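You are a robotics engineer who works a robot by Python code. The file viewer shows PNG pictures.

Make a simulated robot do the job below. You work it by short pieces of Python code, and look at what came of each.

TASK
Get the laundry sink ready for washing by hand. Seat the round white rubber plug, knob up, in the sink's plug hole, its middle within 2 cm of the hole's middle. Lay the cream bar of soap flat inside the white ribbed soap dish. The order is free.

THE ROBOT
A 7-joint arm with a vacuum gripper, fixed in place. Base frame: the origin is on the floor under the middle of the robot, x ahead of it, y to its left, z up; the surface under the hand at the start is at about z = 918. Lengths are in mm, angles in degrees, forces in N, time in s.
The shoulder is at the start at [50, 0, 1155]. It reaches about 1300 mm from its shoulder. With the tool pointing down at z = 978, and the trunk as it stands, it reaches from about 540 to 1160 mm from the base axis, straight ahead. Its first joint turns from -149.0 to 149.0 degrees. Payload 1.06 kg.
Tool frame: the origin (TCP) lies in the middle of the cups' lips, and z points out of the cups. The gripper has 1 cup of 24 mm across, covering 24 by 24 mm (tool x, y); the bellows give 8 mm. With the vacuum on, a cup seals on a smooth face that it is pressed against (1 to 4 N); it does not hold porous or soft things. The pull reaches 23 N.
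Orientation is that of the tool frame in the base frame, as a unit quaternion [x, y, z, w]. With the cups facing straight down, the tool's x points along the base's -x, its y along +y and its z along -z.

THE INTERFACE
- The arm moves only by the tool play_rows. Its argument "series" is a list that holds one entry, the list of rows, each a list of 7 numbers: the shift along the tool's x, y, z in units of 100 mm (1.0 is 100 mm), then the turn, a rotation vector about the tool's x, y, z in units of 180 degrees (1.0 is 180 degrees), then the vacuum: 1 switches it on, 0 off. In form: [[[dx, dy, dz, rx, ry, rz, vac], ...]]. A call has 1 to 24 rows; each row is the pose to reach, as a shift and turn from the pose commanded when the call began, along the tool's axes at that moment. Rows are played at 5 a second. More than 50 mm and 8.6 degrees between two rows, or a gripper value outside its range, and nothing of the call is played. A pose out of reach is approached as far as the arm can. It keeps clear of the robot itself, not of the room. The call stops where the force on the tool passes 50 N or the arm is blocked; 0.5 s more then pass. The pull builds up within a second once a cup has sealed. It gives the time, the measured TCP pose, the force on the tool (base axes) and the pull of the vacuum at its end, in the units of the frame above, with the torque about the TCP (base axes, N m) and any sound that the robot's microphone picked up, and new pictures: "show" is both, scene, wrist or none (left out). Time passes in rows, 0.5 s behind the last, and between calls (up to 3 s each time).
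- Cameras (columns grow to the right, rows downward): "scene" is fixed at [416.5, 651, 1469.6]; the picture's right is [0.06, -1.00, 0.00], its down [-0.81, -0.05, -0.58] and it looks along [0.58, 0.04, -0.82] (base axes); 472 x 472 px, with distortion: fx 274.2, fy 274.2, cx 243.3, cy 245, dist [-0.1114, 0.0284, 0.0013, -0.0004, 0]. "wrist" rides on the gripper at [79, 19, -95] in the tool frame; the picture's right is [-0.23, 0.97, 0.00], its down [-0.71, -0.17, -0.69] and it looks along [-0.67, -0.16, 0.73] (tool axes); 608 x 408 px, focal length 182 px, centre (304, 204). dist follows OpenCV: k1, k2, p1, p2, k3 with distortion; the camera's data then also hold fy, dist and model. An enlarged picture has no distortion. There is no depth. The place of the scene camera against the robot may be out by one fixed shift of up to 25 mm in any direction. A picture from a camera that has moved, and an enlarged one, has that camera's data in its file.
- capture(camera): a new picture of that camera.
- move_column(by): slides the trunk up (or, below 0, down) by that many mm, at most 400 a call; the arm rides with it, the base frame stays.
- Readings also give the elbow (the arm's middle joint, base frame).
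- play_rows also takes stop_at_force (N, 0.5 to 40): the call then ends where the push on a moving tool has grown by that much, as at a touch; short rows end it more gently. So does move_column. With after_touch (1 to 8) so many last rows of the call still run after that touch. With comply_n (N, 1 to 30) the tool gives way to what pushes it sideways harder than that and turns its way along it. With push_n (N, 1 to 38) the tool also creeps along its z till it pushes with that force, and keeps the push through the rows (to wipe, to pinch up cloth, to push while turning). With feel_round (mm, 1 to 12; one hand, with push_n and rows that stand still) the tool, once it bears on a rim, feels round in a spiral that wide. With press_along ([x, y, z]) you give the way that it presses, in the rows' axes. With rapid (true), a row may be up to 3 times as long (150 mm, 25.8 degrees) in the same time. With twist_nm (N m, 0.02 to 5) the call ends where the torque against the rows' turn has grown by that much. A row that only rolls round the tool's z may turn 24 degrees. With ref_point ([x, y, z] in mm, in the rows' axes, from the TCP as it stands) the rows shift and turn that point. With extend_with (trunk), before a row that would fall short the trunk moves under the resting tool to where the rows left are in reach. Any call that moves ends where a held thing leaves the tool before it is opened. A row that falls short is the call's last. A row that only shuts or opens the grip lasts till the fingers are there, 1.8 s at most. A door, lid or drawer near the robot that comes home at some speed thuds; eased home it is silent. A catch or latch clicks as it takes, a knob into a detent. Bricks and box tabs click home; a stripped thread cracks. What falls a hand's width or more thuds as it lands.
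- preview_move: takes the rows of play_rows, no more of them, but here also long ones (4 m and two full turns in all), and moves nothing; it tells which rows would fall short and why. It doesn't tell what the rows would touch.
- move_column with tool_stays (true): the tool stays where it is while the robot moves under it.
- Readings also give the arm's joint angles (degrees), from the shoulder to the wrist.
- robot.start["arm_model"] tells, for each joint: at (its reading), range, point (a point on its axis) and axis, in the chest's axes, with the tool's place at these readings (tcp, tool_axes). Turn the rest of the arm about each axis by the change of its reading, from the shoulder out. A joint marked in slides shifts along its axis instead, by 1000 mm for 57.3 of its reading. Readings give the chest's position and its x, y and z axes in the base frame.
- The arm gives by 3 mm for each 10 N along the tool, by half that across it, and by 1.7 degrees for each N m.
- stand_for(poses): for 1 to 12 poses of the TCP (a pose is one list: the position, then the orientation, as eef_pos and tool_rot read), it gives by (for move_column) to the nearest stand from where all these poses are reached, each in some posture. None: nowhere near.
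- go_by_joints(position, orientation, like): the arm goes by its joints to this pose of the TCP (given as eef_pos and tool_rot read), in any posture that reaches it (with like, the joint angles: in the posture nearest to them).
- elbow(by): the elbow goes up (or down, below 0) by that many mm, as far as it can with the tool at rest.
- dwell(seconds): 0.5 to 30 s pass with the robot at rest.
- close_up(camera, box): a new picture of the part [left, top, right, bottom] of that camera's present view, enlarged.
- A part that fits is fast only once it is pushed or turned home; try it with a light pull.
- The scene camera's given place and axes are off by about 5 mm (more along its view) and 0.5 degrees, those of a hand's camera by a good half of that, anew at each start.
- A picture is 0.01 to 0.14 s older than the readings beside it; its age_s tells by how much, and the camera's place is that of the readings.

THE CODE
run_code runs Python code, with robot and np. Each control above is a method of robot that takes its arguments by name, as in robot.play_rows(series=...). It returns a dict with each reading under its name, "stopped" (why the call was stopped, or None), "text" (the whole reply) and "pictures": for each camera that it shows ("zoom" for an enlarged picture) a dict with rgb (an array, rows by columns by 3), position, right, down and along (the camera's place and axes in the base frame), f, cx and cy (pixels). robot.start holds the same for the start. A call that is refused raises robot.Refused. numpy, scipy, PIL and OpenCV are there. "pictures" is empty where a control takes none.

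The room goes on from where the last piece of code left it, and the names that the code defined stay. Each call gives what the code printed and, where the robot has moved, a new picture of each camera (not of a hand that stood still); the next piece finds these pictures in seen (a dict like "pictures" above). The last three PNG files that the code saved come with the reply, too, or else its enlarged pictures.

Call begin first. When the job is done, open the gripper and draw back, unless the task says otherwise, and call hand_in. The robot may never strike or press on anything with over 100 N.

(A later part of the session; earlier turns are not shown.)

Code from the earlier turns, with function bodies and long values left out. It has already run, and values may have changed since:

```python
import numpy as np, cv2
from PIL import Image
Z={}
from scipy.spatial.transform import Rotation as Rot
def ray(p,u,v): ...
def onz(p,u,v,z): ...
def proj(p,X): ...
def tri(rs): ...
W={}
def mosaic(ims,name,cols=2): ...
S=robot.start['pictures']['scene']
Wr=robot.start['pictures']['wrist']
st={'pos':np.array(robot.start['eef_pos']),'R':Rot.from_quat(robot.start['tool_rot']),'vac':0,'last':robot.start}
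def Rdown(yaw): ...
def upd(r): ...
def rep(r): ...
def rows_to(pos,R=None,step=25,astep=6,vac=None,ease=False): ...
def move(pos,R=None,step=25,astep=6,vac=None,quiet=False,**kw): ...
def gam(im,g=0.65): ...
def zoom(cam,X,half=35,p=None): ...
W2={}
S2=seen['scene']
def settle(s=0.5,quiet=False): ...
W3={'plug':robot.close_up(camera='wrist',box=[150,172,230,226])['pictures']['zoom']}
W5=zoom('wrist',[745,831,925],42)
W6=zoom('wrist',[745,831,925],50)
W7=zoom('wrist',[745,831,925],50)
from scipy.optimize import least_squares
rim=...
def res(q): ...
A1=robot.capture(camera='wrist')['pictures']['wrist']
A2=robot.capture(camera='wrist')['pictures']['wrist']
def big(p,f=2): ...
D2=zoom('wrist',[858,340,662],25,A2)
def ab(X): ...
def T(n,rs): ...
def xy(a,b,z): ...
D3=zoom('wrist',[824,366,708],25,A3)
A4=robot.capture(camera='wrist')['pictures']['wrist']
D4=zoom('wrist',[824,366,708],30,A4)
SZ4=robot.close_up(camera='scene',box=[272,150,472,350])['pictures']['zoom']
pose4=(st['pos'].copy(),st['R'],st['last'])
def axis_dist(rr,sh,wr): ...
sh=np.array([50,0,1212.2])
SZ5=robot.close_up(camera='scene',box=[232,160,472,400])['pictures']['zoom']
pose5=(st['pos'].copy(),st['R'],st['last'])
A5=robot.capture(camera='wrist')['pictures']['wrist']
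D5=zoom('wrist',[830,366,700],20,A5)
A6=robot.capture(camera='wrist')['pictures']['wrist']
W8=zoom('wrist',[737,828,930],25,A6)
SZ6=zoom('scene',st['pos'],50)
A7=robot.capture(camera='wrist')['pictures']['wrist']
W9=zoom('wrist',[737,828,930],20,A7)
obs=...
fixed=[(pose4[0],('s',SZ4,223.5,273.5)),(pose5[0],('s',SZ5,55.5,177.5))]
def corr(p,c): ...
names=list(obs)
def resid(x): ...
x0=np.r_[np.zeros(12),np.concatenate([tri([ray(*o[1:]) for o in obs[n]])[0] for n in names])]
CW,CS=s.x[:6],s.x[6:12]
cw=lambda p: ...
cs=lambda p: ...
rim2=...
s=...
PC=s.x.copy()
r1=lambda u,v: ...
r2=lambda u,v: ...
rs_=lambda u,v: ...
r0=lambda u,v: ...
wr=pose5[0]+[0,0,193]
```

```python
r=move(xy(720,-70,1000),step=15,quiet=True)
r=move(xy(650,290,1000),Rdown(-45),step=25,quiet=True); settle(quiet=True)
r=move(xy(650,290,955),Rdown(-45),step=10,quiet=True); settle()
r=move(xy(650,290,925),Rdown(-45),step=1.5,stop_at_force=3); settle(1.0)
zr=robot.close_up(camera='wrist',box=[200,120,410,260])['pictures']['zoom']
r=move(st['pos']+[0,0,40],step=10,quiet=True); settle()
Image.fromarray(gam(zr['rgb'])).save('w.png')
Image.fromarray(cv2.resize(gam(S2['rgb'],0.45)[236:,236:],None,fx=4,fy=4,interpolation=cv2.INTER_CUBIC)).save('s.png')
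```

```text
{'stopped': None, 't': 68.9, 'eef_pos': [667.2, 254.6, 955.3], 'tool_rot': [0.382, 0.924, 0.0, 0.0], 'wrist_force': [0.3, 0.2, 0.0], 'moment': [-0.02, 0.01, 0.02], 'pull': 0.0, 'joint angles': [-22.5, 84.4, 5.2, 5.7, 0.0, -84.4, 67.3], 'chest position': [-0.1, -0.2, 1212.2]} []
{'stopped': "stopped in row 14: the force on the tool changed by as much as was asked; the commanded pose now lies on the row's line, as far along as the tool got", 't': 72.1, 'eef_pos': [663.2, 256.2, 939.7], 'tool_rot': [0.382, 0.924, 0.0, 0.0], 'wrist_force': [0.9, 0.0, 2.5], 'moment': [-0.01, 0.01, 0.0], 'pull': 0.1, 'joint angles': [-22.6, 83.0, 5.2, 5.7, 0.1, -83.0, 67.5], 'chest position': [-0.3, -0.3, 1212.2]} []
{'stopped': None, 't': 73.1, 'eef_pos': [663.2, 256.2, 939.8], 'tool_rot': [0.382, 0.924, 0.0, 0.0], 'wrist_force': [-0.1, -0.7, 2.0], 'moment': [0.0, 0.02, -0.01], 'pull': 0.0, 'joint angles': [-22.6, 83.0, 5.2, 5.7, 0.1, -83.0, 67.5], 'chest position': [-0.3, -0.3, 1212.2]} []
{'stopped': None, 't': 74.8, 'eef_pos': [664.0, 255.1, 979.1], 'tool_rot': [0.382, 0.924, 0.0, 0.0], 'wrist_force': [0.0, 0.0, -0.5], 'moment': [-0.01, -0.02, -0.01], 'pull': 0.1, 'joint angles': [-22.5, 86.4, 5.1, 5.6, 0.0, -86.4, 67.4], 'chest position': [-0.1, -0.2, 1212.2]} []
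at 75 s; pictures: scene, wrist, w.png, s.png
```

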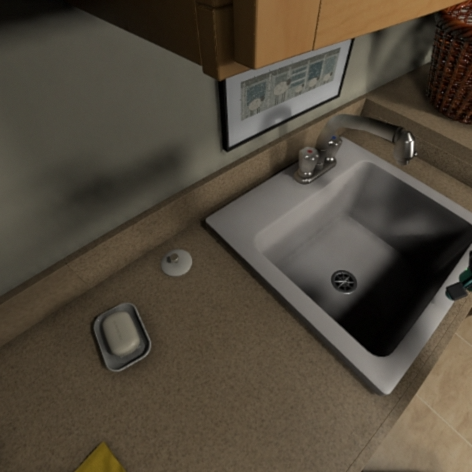

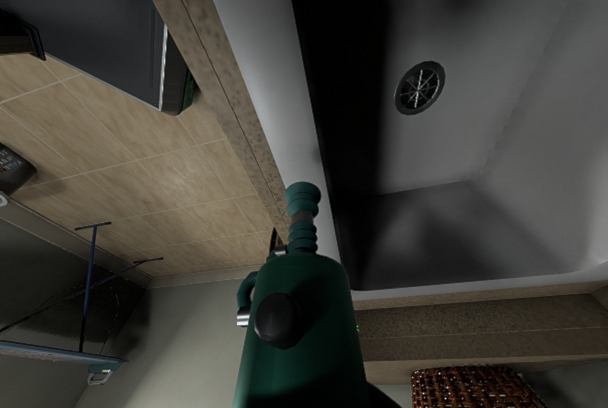

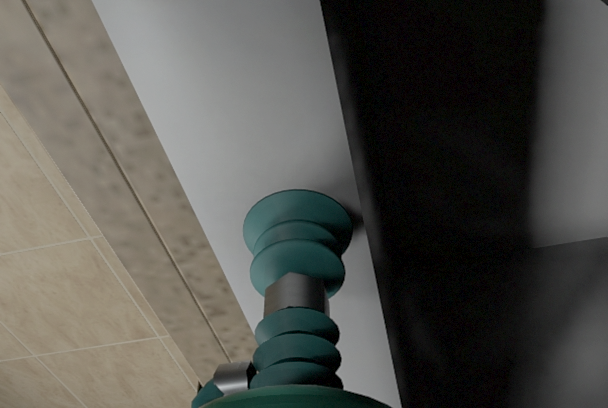

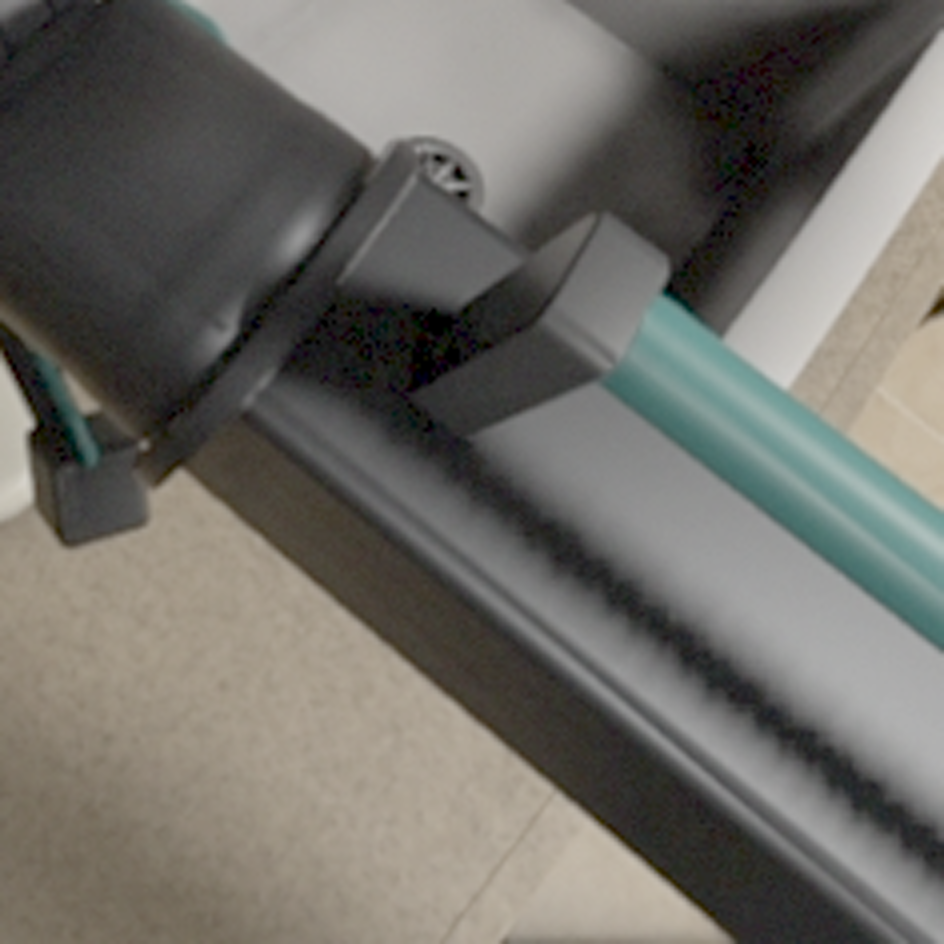

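```python
for uv in [(185,470),(735,940),(440,180),(525,252)]: print(uv,axis_dist(ray(cs(S2),236+uv[0]/4-0.4,236+uv[1]/4-0.4),np.array([50.2,0.6,1154.8]),np.array([561.8,689.6,1071+193])))
print([ab(onz(cw(zr),*uv,940.5)) for uv in [(322,0),(360,200),(400,400),(92,0),(245,320)]])
def Rt(yaw,tdir,th):
    t=np.array([np.cos(np.radians(tdir)),np.sin(np.radians(tdir)),0]); return Rot.from_rotvec(np.cross([0,0,1],t)*th,degrees=True)*Rdown(yaw)
def clear(pos=None,R=None,shz=None,h=32):
    pos=st['pos'] if pos is None else np.array(pos); R=st['R'] if R is None else R
    shz=st['last']['chest position'][2] if shz is None else shz
    w=pos-193*R.apply([0,0,1]); s=np.array([50,0,shz]); u=(w-s)/np.linalg.norm(w-s)
    lat=np.cross([0,0,1],u); lat/=np.linalg.norm(lat); up=np.cross(u,lat); out=[]
    for sg in (-1,1):
        p0=s-h*up+sg*27*lat; t=(666-ab(p0)[0])/ab(u)[0]; out.append((p0+t*u)[2]-940.5)
    sp=min(np.linalg.norm(w-np.array([915,344,z])) for z in range(1096,1166,10))
    return round(min(out),1),round(sp)
for th in (8.5,15,20,25): print(th,clear(xy(872,332,703+(th-8.5)*0.2),Rt(-45,45,th)))
RS=Rt(-45,45,18)
for q in (xy(770,250,990),xy(780,250,900),xy(800,260,830),xy(860,330,780)): print(clear(q,RS))
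r=move(xy(770,250,990),RS,step=20,astep=4,quiet=True); settle()
r=move(xy(780,250,900),RS,step=15,quiet=True); settle()
r=move(xy(800,260,830),RS,step=15,quiet=True); settle()
print(clear())
```

```text
(185, 470) dist 33.4 from wrist 102 normal lat 0.97 up -0.26
(735, 940) dist 33.6 from wrist 223 normal lat 0.97 up -0.26
(440, 180) dist 39.9 from wrist 105 normal lat -0.83 up 0.56
(525, 252) dist 38.8 from wrist 125 normal lat -0.83 up 0.55
[array([663.2, 242. , 940.5]), array([663. , 285.4, 940.5]), array([663.3, 371.8, 940.5]), array([625.9, 233.4, 940.5]), array([625.7, 320. , 940.5])]
8.5 (np.float64(2.6), 215)
15 (np.float64(6.1), 220)
20 (np.float64(7.4), 226)
25 (np.float64(7.6), 235)
(np.float64(208.6), 166)
(np.float64(137.3), 162)
(np.float64(85.2), 169)
(np.float64(58.9), 154)
{'stopped': None, 't': 77.1, 'eef_pos': [722.0, 368.7, 989.4], 'tool_rot': [0.377, 0.913, -0.148, -0.058], 'wrist_force': [0.8, -0.1, 0.1], 'moment': [0.02, 0.0, 0.02], 'pull': 0.1, 'joint angles': [-30.0, 87.1, 9.6, 10.1, -5.1, -104.6, 74.3], 'chest position': [-0.1, -0.2, 1212.2]} []
{'stopped': None, 't': 79.2, 'eef_pos': [727.5, 373.4, 899.1], 'tool_rot': [0.38, 0.912, -0.143, -0.061], 'wrist_force': [-0.9, 0.2, -0.3], 'moment': [-0.03, -0.04, -0.01], 'pull': 0.0, 'joint angles': [-30.0, 81.1, 10.1, 10.6, -4.4, -98.4, 75.3], 'chest position': [-0.1, -0.2, 1212.2]} []
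{'stopped': None, 't': 81.1, 'eef_pos': [747.8, 383.8, 832.0], 'tool_rot': [0.376, 0.913, -0.144, -0.06], 'wrist_force': [-0.7, -0.4, 1.1], 'moment': [0.01, 0.04, 0.03], 'pull': 0.1, 'joint angles': [-29.9, 76.9, 11.1, 11.6, -4.6, -94.2, 75.0], 'chest position': [-0.1, -0.2, 1212.2]} []
(np.float64(86.8), 170)
at 81 s; pictures: scene, wrist
```

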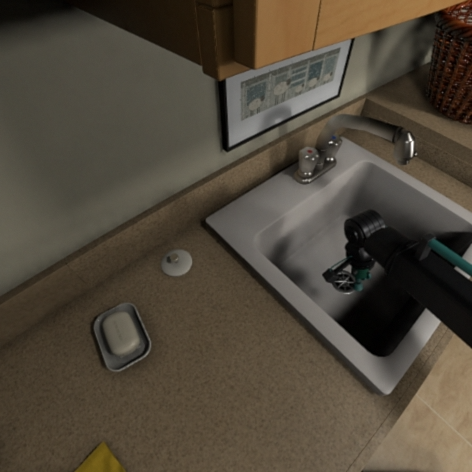

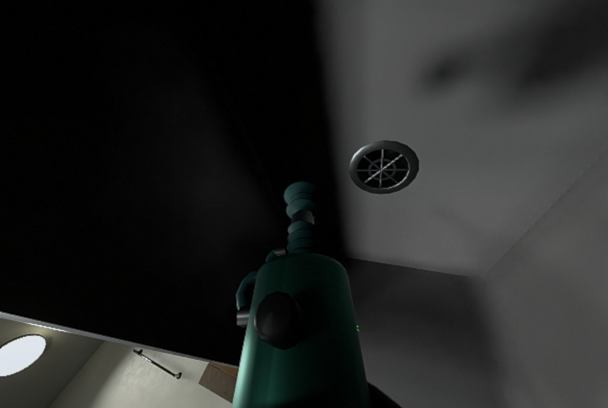

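```python
DD=[zoom('wrist',[835,365,696],35)]
for q in (xy(850,390,770),xy(895,330,745)):
    print(clear(q,RS))
    r=move(q,RS,step=12,quiet=True); settle()
    DD.append(zoom('wrist',[835,365,696],55))
ims=[]
for p in DD:
    im=gam(p['rgb']).copy(); u,v=proj(cw(p),np.array([835,365,696.]))[0]; print(u,v); cv2.drawMarker(im,(int(u),int(v)),(255,0,0),cv2.MARKER_CROSS,6,1); ims.append(im)
mosaic(ims,'w.png')
SZ7=robot.close_up(camera='scene',box=[302,190,472,360])['pictures']['zoom']; pose7=(st['pos'].copy(),st['R'],st['last'])
Image.fromarray(cv2.resize(gam(SZ7['rgb'],0.5),None,fx=2,fy=2,interpolation=cv2.INTER_CUBIC)).save('s.png')
```

```text
(np.float64(48.9), 144)
{'stopped': None, 't': 84.8, 'eef_pos': [877.6, 324.1, 767.6], 'tool_rot': [0.381, 0.911, -0.144, -0.06], 'wrist_force': [-0.5, 0.3, 0.0], 'moment': [0.0, 0.0, 0.03], 'pull': 0.0, 'joint angles': [-22.7, 74.5, 14.1, 14.5, -6.5, -91.3, 68.9], 'chest position': [-0.1, -0.2, 1212.2]} []
(np.float64(41.2), 194)
{'stopped': None, 't': 87.1, 'eef_pos': [867.0, 399.5, 746.9], 'tool_rot': [0.376, 0.914, -0.143, -0.06], 'wrist_force': [-0.4, 0.6, -0.6], 'moment': [0.01, 0.0, -0.04], 'pull': 0.1, 'joint angles': [-27.3, 73.6, 14.9, 15.3, -5.3, -90.8, 72.8], 'chest position': [-0.1, -0.1, 1212.2]} []
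313.4785525371236 201.37902149133325
312.35463376483995 186.5791194012303
305.3600069672675 196.00042005045574
w.png cell 608 408
at 87 s; pictures: scene, wrist, w.png, s.png
```

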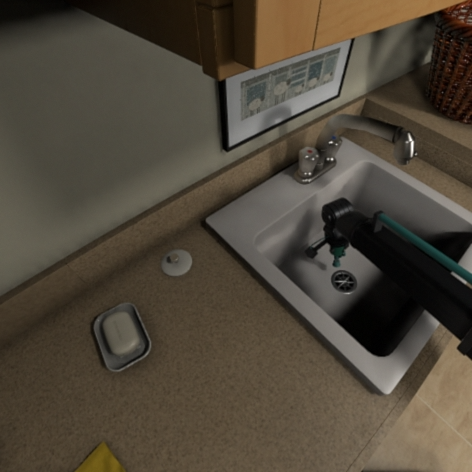

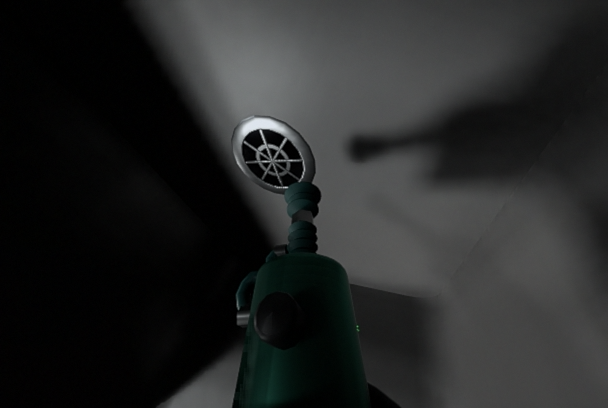

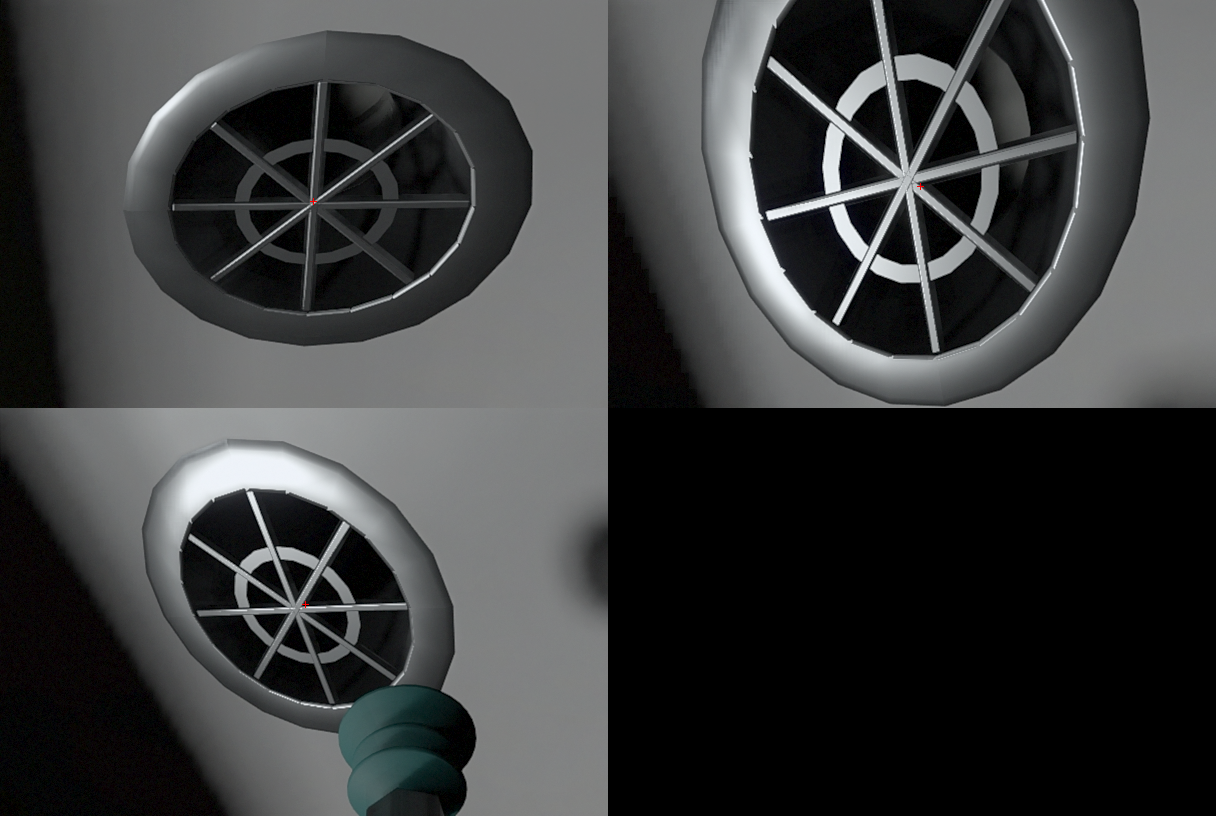

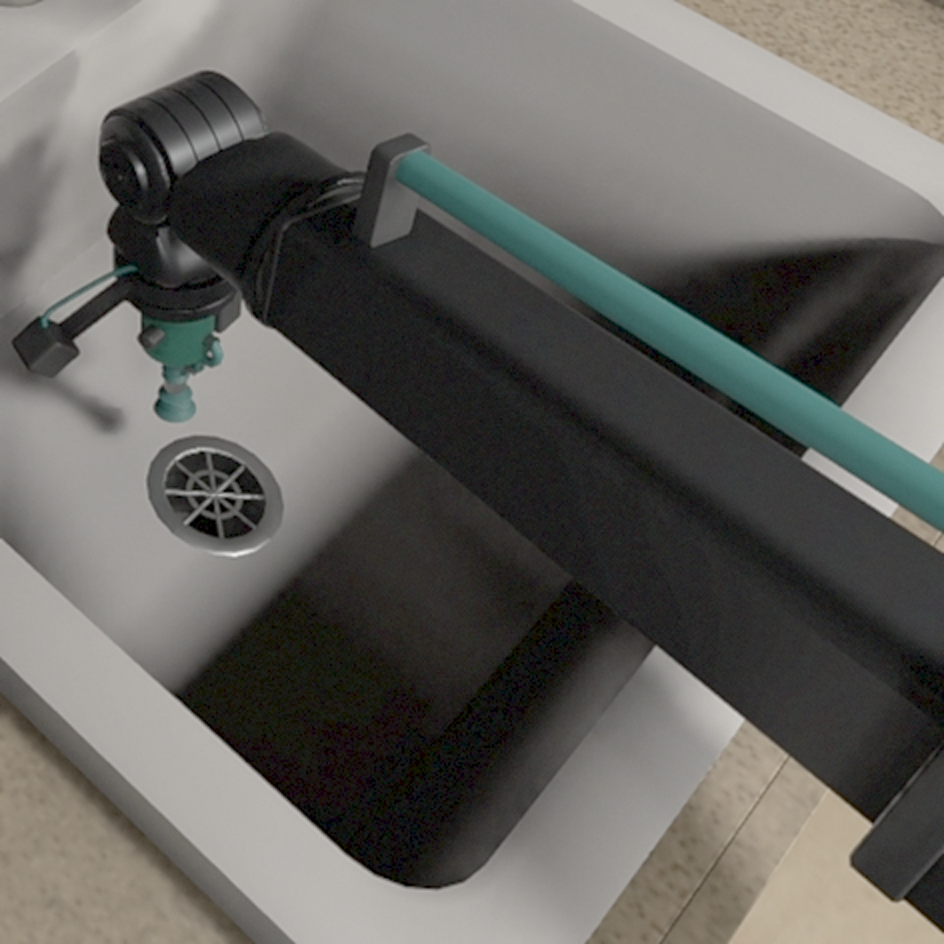

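```python
DR=T('drain',[ray(cw(DD[0]),313,203),ray(cw(DD[1]),299,178),ray(cw(DD[2]),296,201),ray(cw(D4),346,188)])
for uv0,uv1,uv2 in [((174,207),(160,216),(198,205)),((470,203),(468,135),(407,198)),((305,310),(328,350),(332,294))]:
    X=T('spoke end',[ray(cw(DD[0]),*uv0),ray(cw(DD[1]),*uv1),ray(cw(DD[2]),*uv2)]); print(np.linalg.norm((X-DR)[:2]))
print([np.linalg.norm(onz(cw(DD[0]),*uv,DR[2]-2)[:2]-DR[:2]) for uv in [(125,211),(326,30),(532,195),(304,345)]])
for uv in [(280,330),(600,600),(870,820),(852,862),(900,900)]: print(uv,axis_dist(ray(cs(SZ7),uv[0]/2,uv[1]/2),sh,pose7[0]-193*pose7[1].apply([0,0,1])))
r=move(xy(800,260,830),RS,step=15,quiet=True)
r=move(xy(780,250,900),RS,step=15,quiet=True)
r=move(xy(770,245,1010),RS,step=20,quiet=True); settle()
```

```text
drain [833.6 367.2 701.7] ab [849.1 329.8 701.7] [1.1 1.1 0.5 1.5]
spoke end [812.2 345.  701. ] ab [818.3 330.4 701. ] [0.5 0.6 0.4]
30.813077766005648
spoke end [854.8 387.8 701.4] ab [878.7 330.2 701.4] [0.5 0.6 0.6]
29.60069179889223
spoke end [854.7 344.8 700.7] ab [848.2 360.6 700.7] [0.1 0.5 0.4]
30.77775237976866
[np.float64(41.987344064950314), np.float64(40.44196227150096), np.float64(41.19091775748133), np.float64(42.81772654916681)]
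(280, 330) dist 39.9 from wrist 112 normal lat 0.75 up -0.66
(600, 600) dist 41.2 from wrist 284 normal lat 0.76 up -0.66
(870, 820) dist 40.1 from wrist 381 normal lat 0.75 up -0.66
(852, 862) dist 53.4 from wrist 387 normal lat 0.77 up -0.64
(900, 900) dist 52.7 from wrist 401 normal lat 0.77 up -0.64
{'stopped': None, 't': 93.1, 'eef_pos': [715.7, 371.9, 1010.3], 'tool_rot': [0.377, 0.913, -0.143, -0.06], 'wrist_force': [1.0, 0.6, -0.1], 'moment': [0.02, 0.0, 0.01], 'pull': 0.0, 'joint angles': [-30.3, 88.6, 9.6, 10.0, -4.6, -105.9, 74.5], 'chest position': [-0.1, -0.1, 1212.2]} []
at 93 s; pictures: scene, wrist
```

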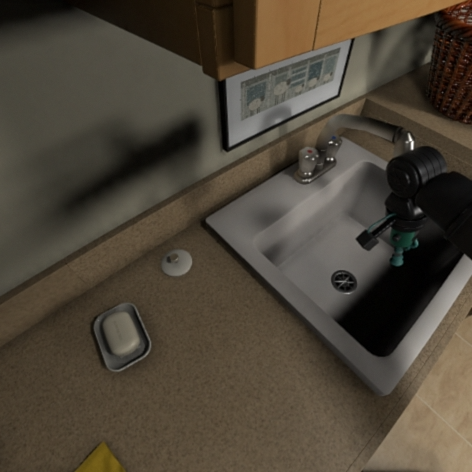

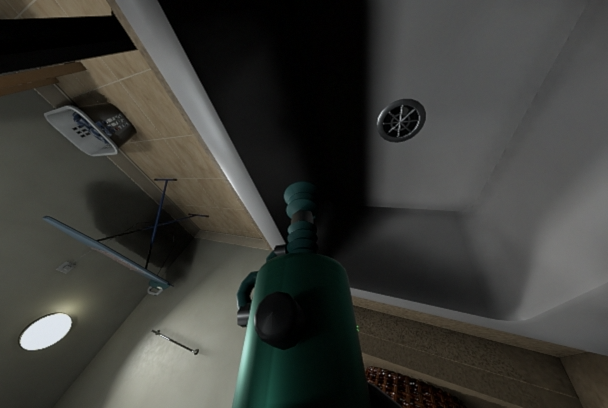

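```python
r=move(xy(800,100,1030),Rdown(20),step=20,quiet=True)
r=move(xy(900,-20,1030),Rdown(90),step=20,quiet=True)
r=move(xy(1000,-60,1020),Rdown(135),step=20,quiet=True)
RP=Rt(135,225,8.5); ax=RP.apply([0,0,1])
PCc=np.array([739.6,830.3]); G=np.r_[PCc-23.5*np.array([1,1])/2**.5,924]
r=move(G-45*ax,RP,step=12,astep=3,quiet=True); settle()
G1=robot.close_up(camera='wrist',box=[230,120,390,228])['pictures']['zoom']
def overlay(p,tcp_pts=True):
    im=gam(p['rgb']).copy(); q=cw(p); t=np.linspace(0,2*np.pi,40)
    def poly(P,c):
        for u,v in proj(q,P): cv2.circle(im,(int(round(u)),int(round(v))),1,c,-1)
    poly(np.c_[PCc[0]+36*np.cos(t),PCc[1]+36*np.sin(t),922+0*t],(255,0,0))
    poly(np.c_[PCc[0]+9.2*np.cos(t),PCc[1]+9.2*np.sin(t),943.6+0*t],(255,0,0))
    C=st['R'].apply(np.c_[12*np.cos(t),12*np.sin(t),0*t]); poly(st['pos']+C,(255,255,0))
    a_=st['R'].apply([0,0,1]); poly(st['pos']+C+a_*(924-st['pos'][2])/a_[2],(0,80,255))
    return im
Image.fromarray(cv2.resize(overlay(G1),None,fx=2,fy=2,interpolation=cv2.INTER_CUBIC)).save('w.png')
```

```text
{'stopped': None, 't': 103.4, 'eef_pos': [718.0, 807.5, 969.6], 'tool_rot': [0.921, -0.381, 0.029, -0.068], 'wrist_force': [-0.9, 0.7, 0.1], 'moment': [0.01, 0.02, 0.01], 'pull': 0.1, 'joint angles': [-50.6, 87.0, 15.3, 15.7, -1.0, -78.5, -84.3], 'chest position': [-0.1, -0.1, 1212.2]} []
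at 103 s; pictures: scene, wrist, w.png
```

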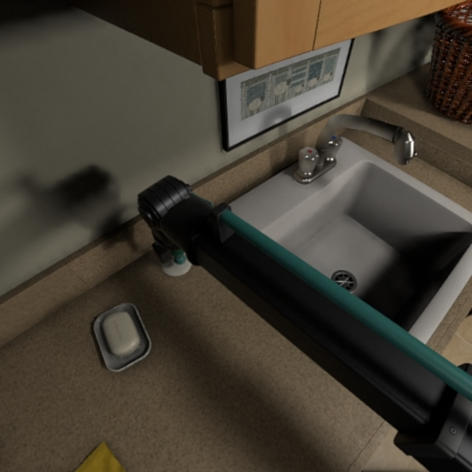

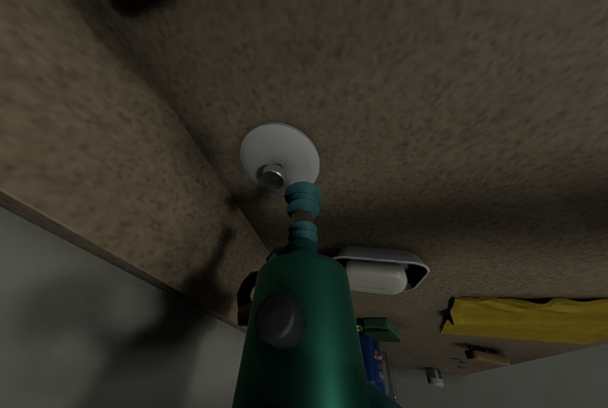

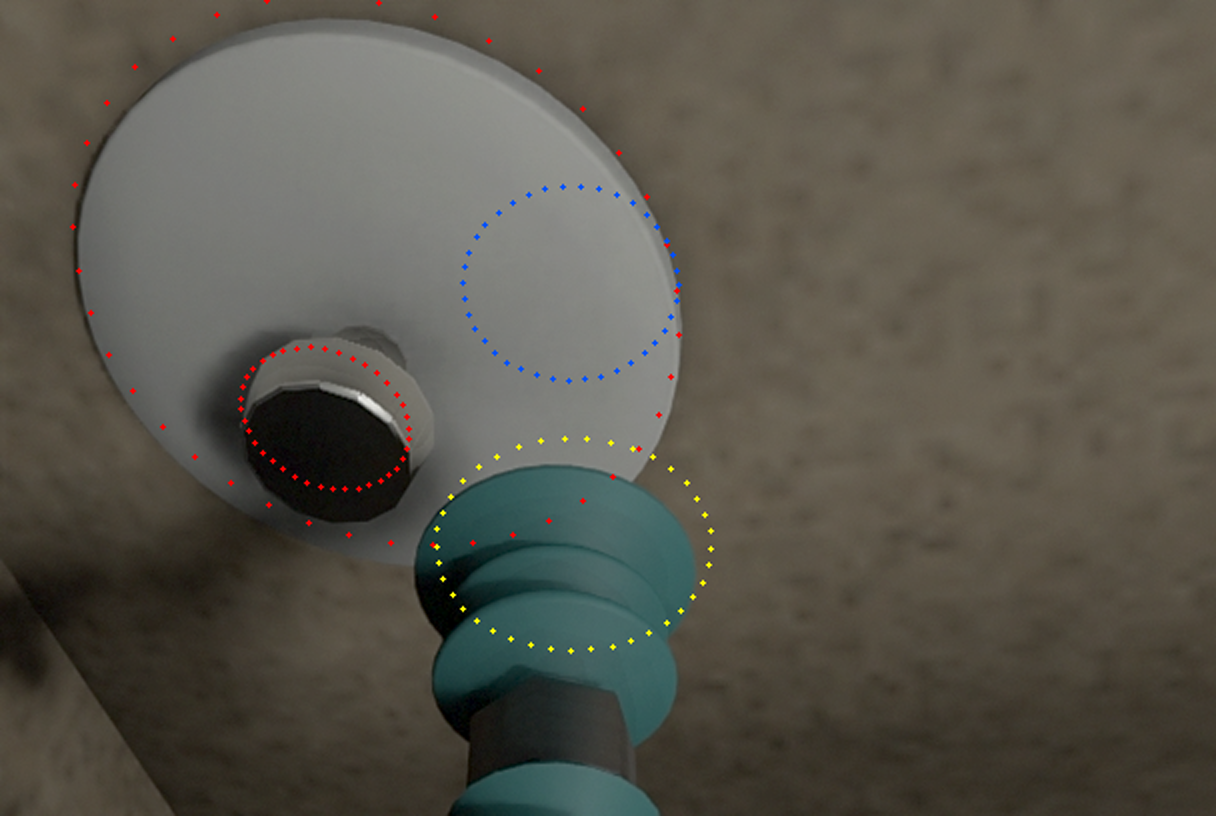

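```python
obs['knob'].append(('w',G1,163.5,226))
obs['drain']=[o for o in obs['drain'] if o[1] is not W['drain']]+[('w',DD[0],313,203),('w',DD[1],299,178),('w',DD[2],296,201)]
poseG1=(st['pos'].copy(),st['R'])
fixed+= [(poseG1[0],('w',G1,277.8,285))]*6
x0=np.r_[np.zeros(12),np.concatenate([tri([ray(*o[1:]) for o in obs[n]])[0] for n in names])]
s=least_squares(resid,x0); np.set_printoptions(precision=2)
CW,CS=s.x[:6],s.x[6:12]; print(CW,CS,s.cost)
for i,n in enumerate(names):
    X,e=tri([ray(corr(o[1],CW if o[0]=='w' else CS),o[2],o[3]) for o in obs[n]]); print(n,s.x[12+3*i:15+3*i],np.array(e))
np.set_printoptions(precision=1)
rimG=[(40,120),(70,50),(165,20),(250,45),(315,100),(339,170),(320,236),(200,282),(110,250),(55,185)]
for z in (920,922,924):
    print(z,least_squares(lambda q:[np.linalg.norm(onz(cw(G1),u,v,z)[:2]-q[:2])-q[2] for u,v in rimG],[740,830,36]).x,onz(cw(G1),163.5,226,z+21.6))
Image.fromarray(cv2.resize(overlay(G1),None,fx=2,fy=2,interpolation=cv2.INTER_CUBIC)).save('w.png')
```

```text
[ 0.5  -0.76  2.84 -0.21  0.11 -0.31] [-0.95  3.37 16.39 -0.21 -0.36 -0.16] 14.628362247298412
drain [833.58 367.29 699.16] [0.85 0.51 1.86 0.97 0.85 2.24 0.94 0.34 1.05 0.31]
knob [737.72 829.99 944.39] [1.25 0.93 1.03 0.97 1.8  1.03 1.07 2.02 0.74]
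P [579.28 702.8  947.75] [0.11 0.63 0.54]
A [544.17 681.79 948.01] [0.2  0.49 0.42]
spout [ 911.03  344.61 1097.4 ] [0.65 0.74 0.2 ]
920 [737.2 833.2  36.7] [737.3 833.4 941.6]
922 [737.4 831.7  36.2] [737.6 831.6 943.6]
924 [737.6 830.2  35.7] [737.8 829.8 945.6]
at 103 s; pictures: w.png
```

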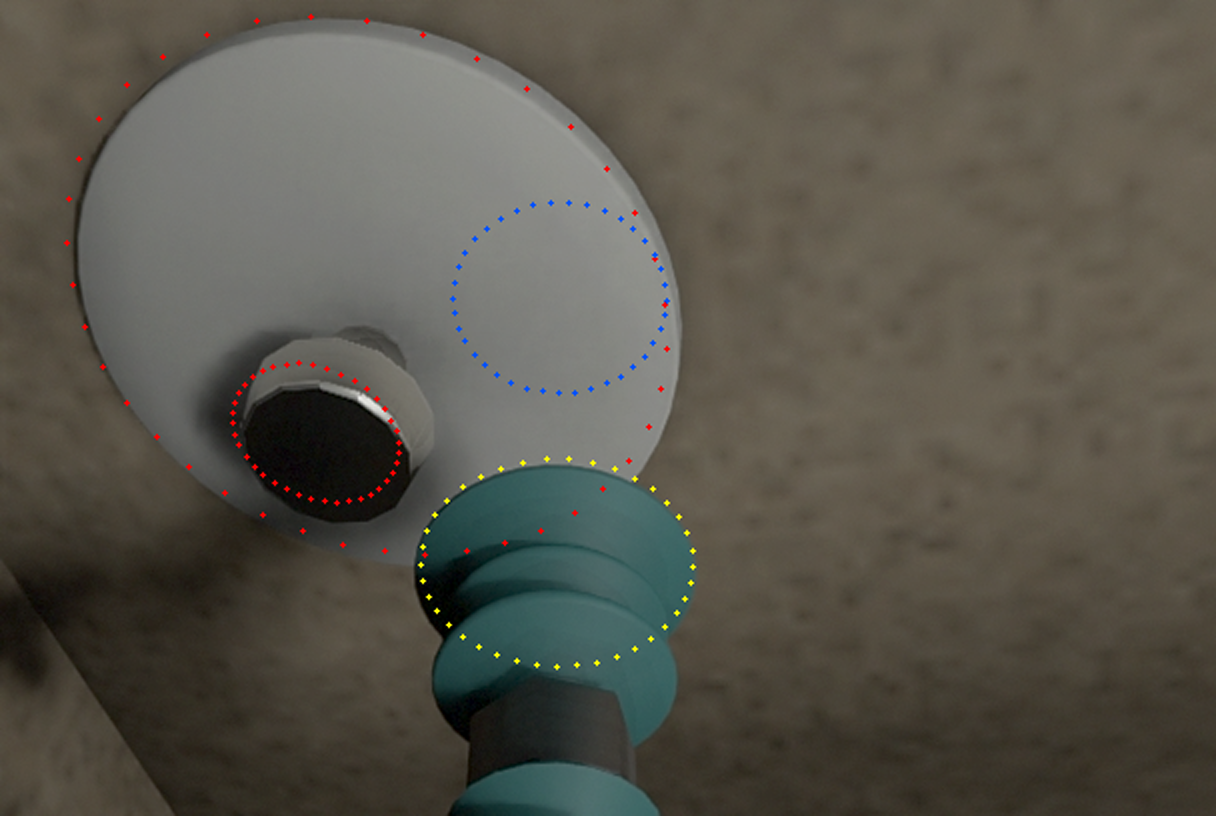

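```python
PCc=np.array([737.6,830.7]); G=np.r_[PCc-23.0*np.array([1,1])/2**.5,925]
def foot():
    a_=st['R'].apply([0,0,1]); F=st['pos']+a_*(925-st['pos'][2])/a_[2]; return F, ab(F)[:2]-ab(np.r_[PCc,0])[:2]
r=move(G-34*ax,RP,step=3,quiet=True); settle(quiet=True); print(st['pos'],foot())
r=move(G-25*ax,RP,step=2,quiet=True); settle(quiet=True); print(st['pos'],foot())
G2=robot.close_up(camera='wrist',box=[220,125,380,233])['pictures']['zoom']
Image.fromarray(cv2.resize(overlay(G2),None,fx=2,fy=2,interpolation=cv2.INTER_CUBIC)).save('w.png')
```

```text
[719.2 812.  958.8] (array([722.8, 815.5, 925. ]), array([-21.2,   0.3]))
[718.5 811.9 948.8] (array([721. , 814.4, 925. ]), array([-23.2,  -0.2]))
at 107 s; pictures: scene, wrist, w.png
```

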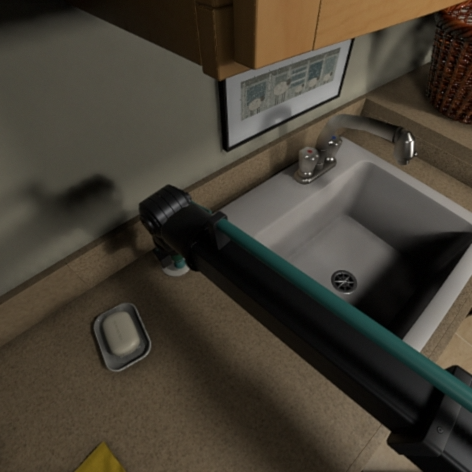

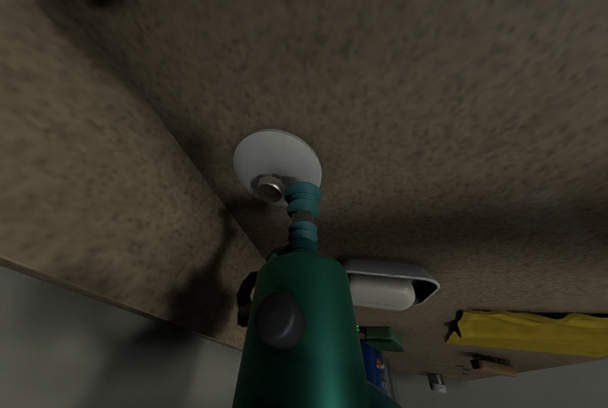

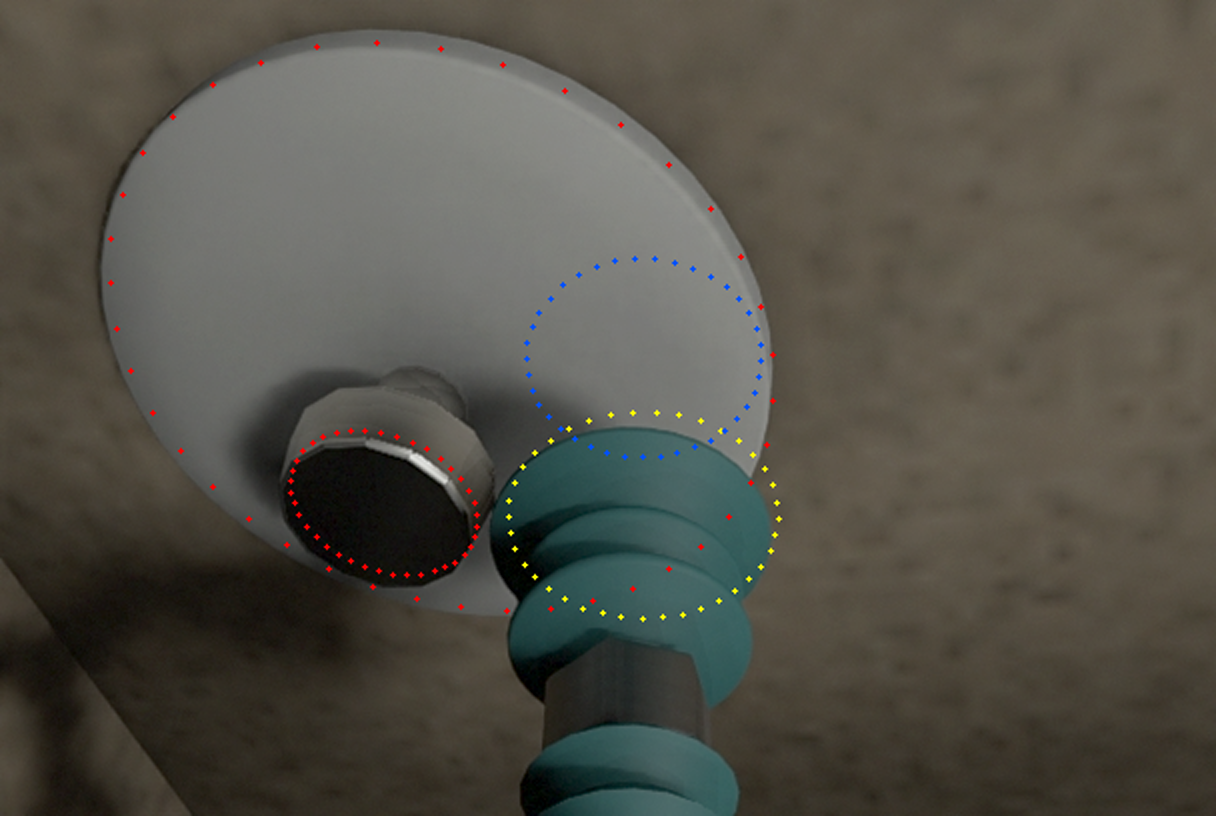

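```python
r=robot.play_rows(series=[[[0,0,0.02*(i+1),0,0,0,0] for i in range(8)]],stop_at_force=3); upd(r); rep(r); settle(quiet=True); print(st['pos'],foot())
G3=robot.close_up(camera='wrist',box=[205,130,365,238])['pictures']['zoom']
Image.fromarray(cv2.resize(overlay(G3),None,fx=2,fy=2,interpolation=cv2.INTER_CUBIC)).save('w.png')
```

```text
{'stopped': None, 't': 108.6, 'eef_pos': [719.3, 813.6, 934.4], 'tool_rot': [0.921, -0.381, 0.029, -0.068], 'wrist_force': [-0.3, 0.4, -0.3], 'moment': [0.01, 0.0, -0.01], 'pull': 0.1, 'joint angles': [-50.7, 85.0, 15.6, 15.9, -1.0, -76.6, -84.1], 'chest position': [-0.1, -0.0, 1212.2]} []
[719.2 813.5 934.4] (array([720.2, 814.5, 925. ]), array([-23.8,  -0.8]))
at 109 s; pictures: scene, wrist, w.png
```

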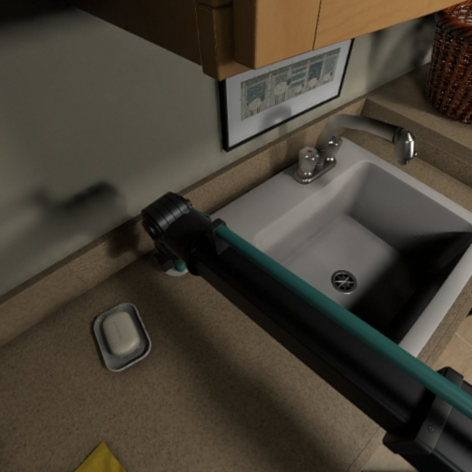

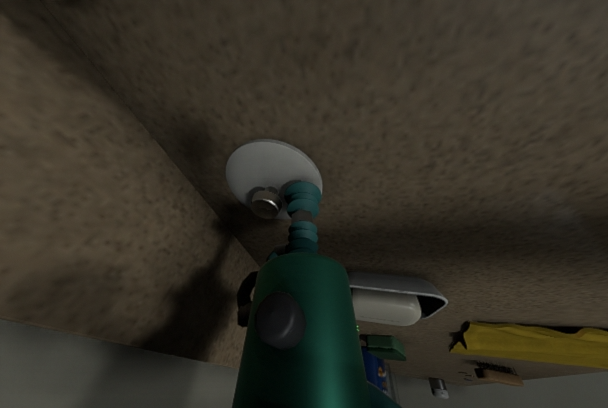

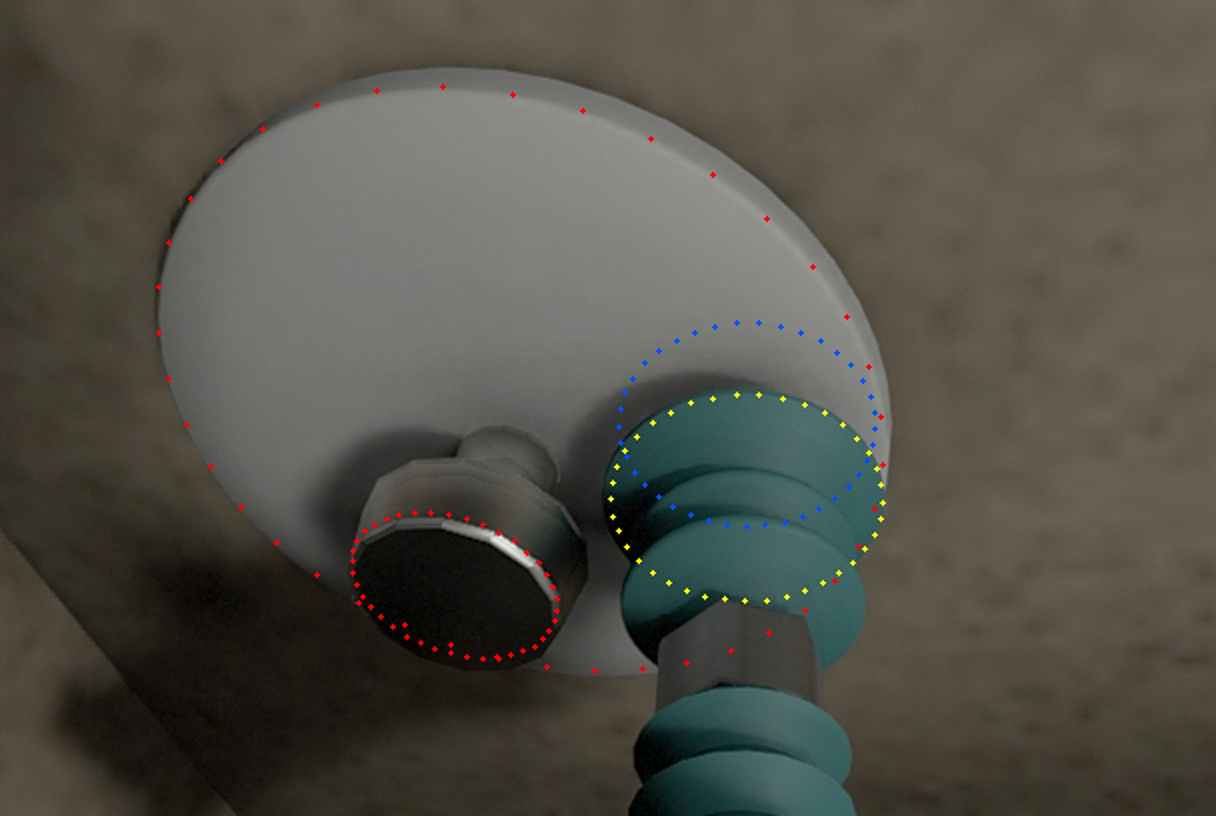

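```python
st['vac']=1
r=robot.play_rows(series=[[[0,-0.012,0.012*(i+1),0,0,0,1] for i in range(13)]],stop_at_force=3); upd(r); rep(r); settle(1.0); print(st['pos'],foot())
G4=robot.close_up(camera='wrist',box=[205,130,365,238])['pictures']['zoom']
Image.fromarray(cv2.resize(overlay(G4),None,fx=2,fy=2,interpolation=cv2.INTER_CUBIC)).save('w.png')
```

```text
{'stopped': "stopped in row 8: the force on the tool changed by as much as was asked; the commanded pose now lies on the row's line, as far along as the tool got", 't': 111.3, 'eef_pos': [719.4, 815.2, 926.4], 'tool_rot': [0.922, -0.381, 0.03, -0.067], 'wrist_force': [0.9, 0.9, -0.7], 'moment': [-0.02, 0.01, 0.0], 'pull': 23.1, 'joint angles': [-50.8, 84.6, 15.6, 16.0, -1.0, -76.2, -84.1], 'chest position': [-0.2, -0.2, 1212.2]} []
{'stopped': None, 't': 112.3, 'eef_pos': [719.4, 815.2, 926.4], 'tool_rot': [0.921, -0.381, 0.029, -0.068], 'wrist_force': [0.3, -0.1, 0.7], 'moment': [0.01, 0.0, 0.0], 'pull': 23.0, 'joint angles': [-50.8, 84.6, 15.6, 16.0, -1.0, -76.2, -84.1], 'chest position': [-0.2, -0.2, 1212.2]} []
[719.4 815.2 926.4] (array([719.5, 815.3, 925. ]), array([-23.6,  -1.9]))
at 112 s; pictures: scene, wrist, w.png
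```

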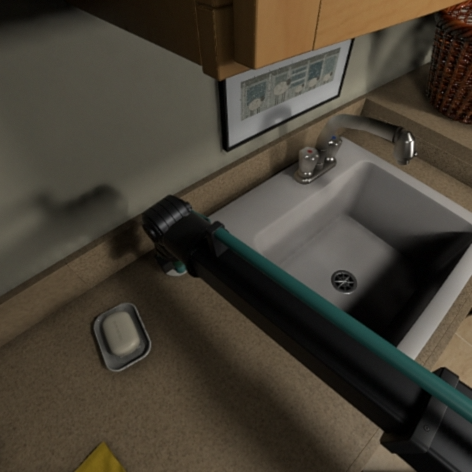

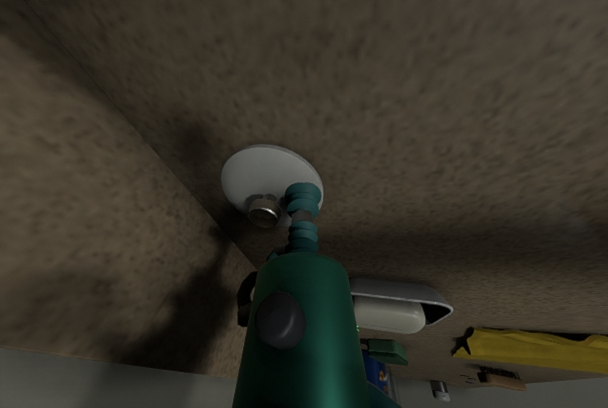

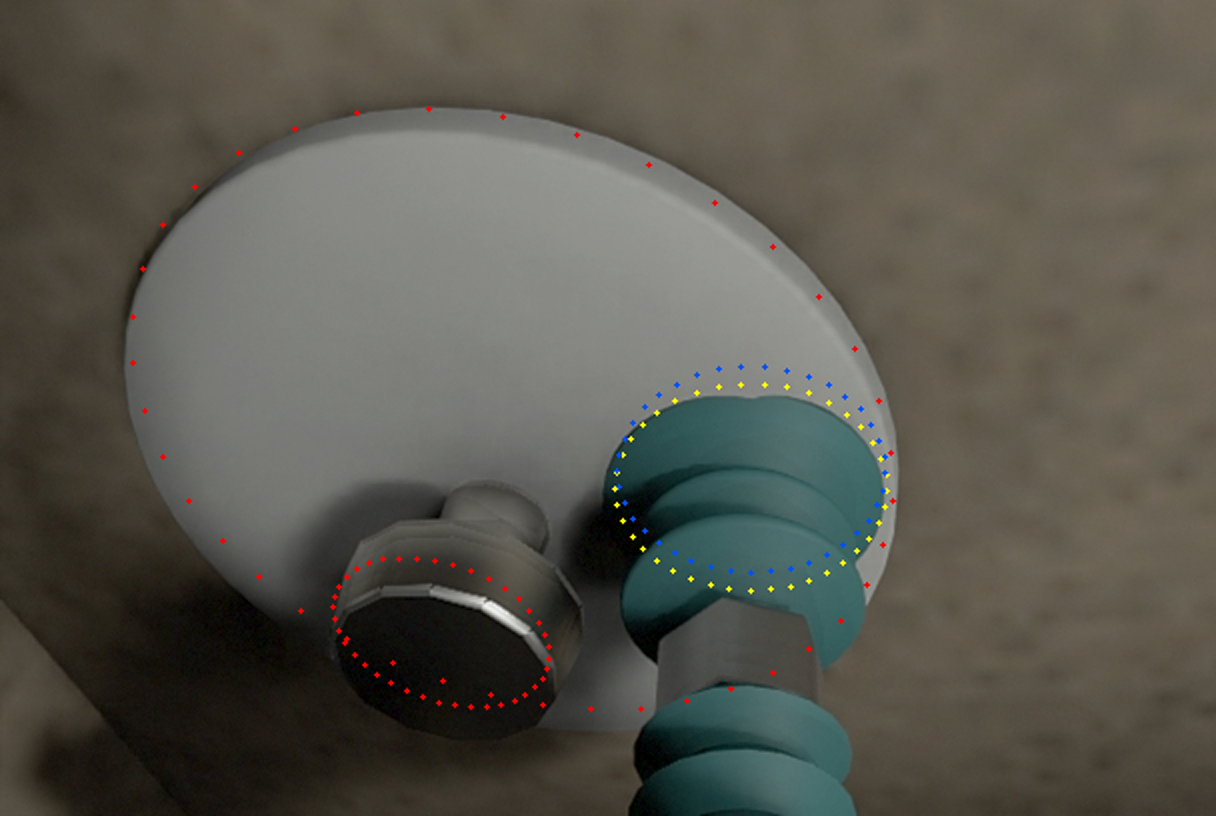

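```python
grip=(st['pos'].copy(),st['R'])
off=st['R'].inv().apply(np.r_[PCc,918.5]-st['pos']); nrm=st['R'].inv().apply([0,0,1]); print(off,nrm)
r=move(st['pos']+[-1,-1,15],step=3,quiet=True)
r=move(st['pos']+[-15,-15,75],step=10,quiet=True); settle()
G5=robot.close_up(camera='wrist',box=[205,130,365,238])['pictures']['zoom']
mosaic([gam(G4['rgb']),gam(G5['rgb'])],'w.png')
```

```text
[  1.9 -22.4  11.3] [ 0.  -0.1 -1. ]
{'stopped': None, 't': 116.5, 'eef_pos': [705.0, 800.4, 1014.8], 'tool_rot': [0.921, -0.381, 0.029, -0.068], 'wrist_force': [-0.6, 0.2, 0.6], 'moment': [0.03, 0.03, 0.0], 'pull': 22.6, 'joint angles': [-50.9, 89.6, 14.9, 15.2, -1.0, -81.2, -84.1], 'chest position': [-0.1, -0.2, 1212.2]} []
w.png cell 608 408
at 116 s; pictures: scene, wrist, w.png
```

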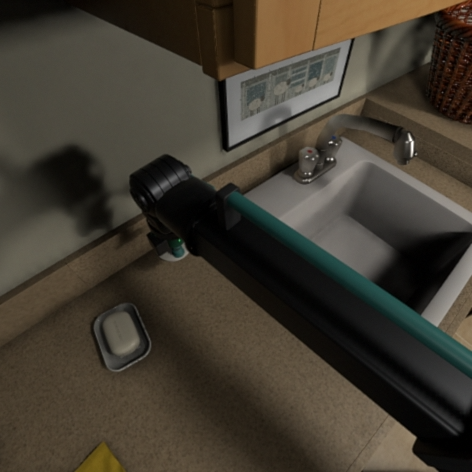

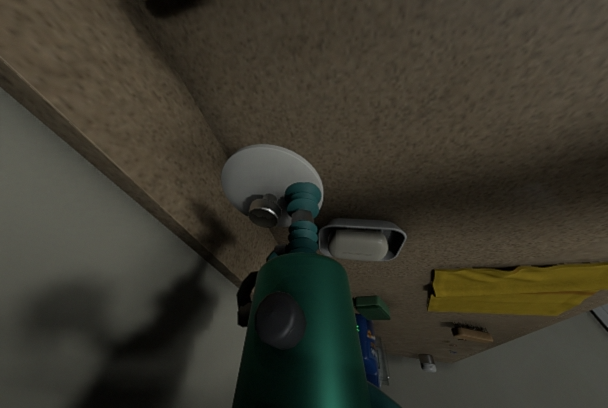

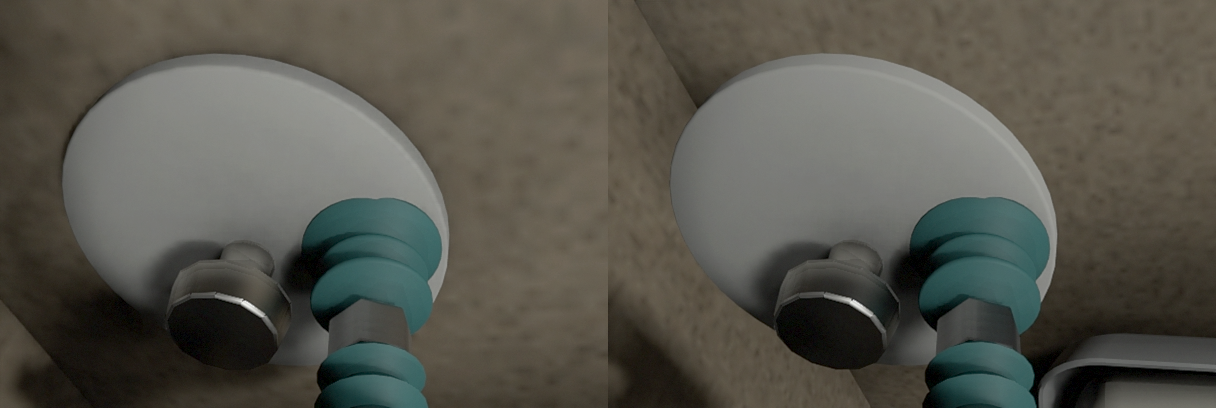

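```python
def chk():
    assert st['last']['pull']>15 and not st['last']['stopped'], st['last']['text']
r=move(xy(940,-40,1030),Rt(90,180,8.5),step=15,astep=5,quiet=True); chk()
r=move(xy(840,80,1030),Rt(25,115,8.5),step=15,astep=5,quiet=True); chk()
r=move(xy(790,240,1020),Rt(-45,45,8.5),step=15,astep=5,quiet=True); chk(); settle()
RF=Rt(-45,45,11)
DRc=np.array([833.6,367.3,700.0])
TF=DRc-RF.apply(off); print('final tcp',TF,ab(TF),clear(TF,RF))
for q in (xy(805,250,900),xy(820,260,830),TF+[0,0,60]): print(clear(q,RF))
r=move(xy(805,250,900),RF,step=12,quiet=True); chk()
r=move(xy(820,260,830),RF,step=12,quiet=True); chk()
r=move(TF+[0,0,60],RF,step=10,quiet=True); chk(); settle()
def plugpos(): return st['pos']+st['R'].apply(off)
print('plug',plugpos(),clear())
H1=robot.close_up(camera='wrist',box=[185,90,385,240])['pictures']['zoom']
H1s=robot.close_up(camera='scene',box=[302,190,472,360])['pictures']['zoom']
mosaic([gam(H1['rgb']),gam(H1s['rgb'],0.5)],'w.png')
```

```text
{'stopped': None, 't': 125.9, 'eef_pos': [727.1, 391.3, 1021.6], 'tool_rot': [0.382, 0.921, -0.068, -0.027], 'wrist_force': [0.6, 0.0, -0.3], 'moment': [-0.01, 0.02, -0.03], 'pull': 22.7, 'joint angles': [-30.5, 89.8, 9.3, 9.6, -2.2, -97.9, 75.3], 'chest position': [-0.1, -0.2, 1212.2]} []
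final tcp [852.  383.  706.8] [873.3 331.6 706.8] (np.float64(7.0), 213)
(np.float64(142.3), 161)
(np.float64(89.2), 166)
(np.float64(51.5), 158)
{'stopped': None, 't': 133.1, 'eef_pos': [852.2, 384.2, 768.4], 'tool_rot': [0.379, 0.92, -0.089, -0.035], 'wrist_force': [-0.9, 0.2, -0.2], 'moment': [0.03, -0.03, 0.04], 'pull': 22.9, 'joint angles': [-26.4, 74.5, 13.6, 13.8, -3.7, -84.8, 71.8], 'chest position': [-0.1, -0.2, 1212.2]} []
plug [833.8 368.4 761.5] (np.float64(52.8), 158)
w.png cell 608 472
at 133 s; pictures: scene, wrist, w.png
```

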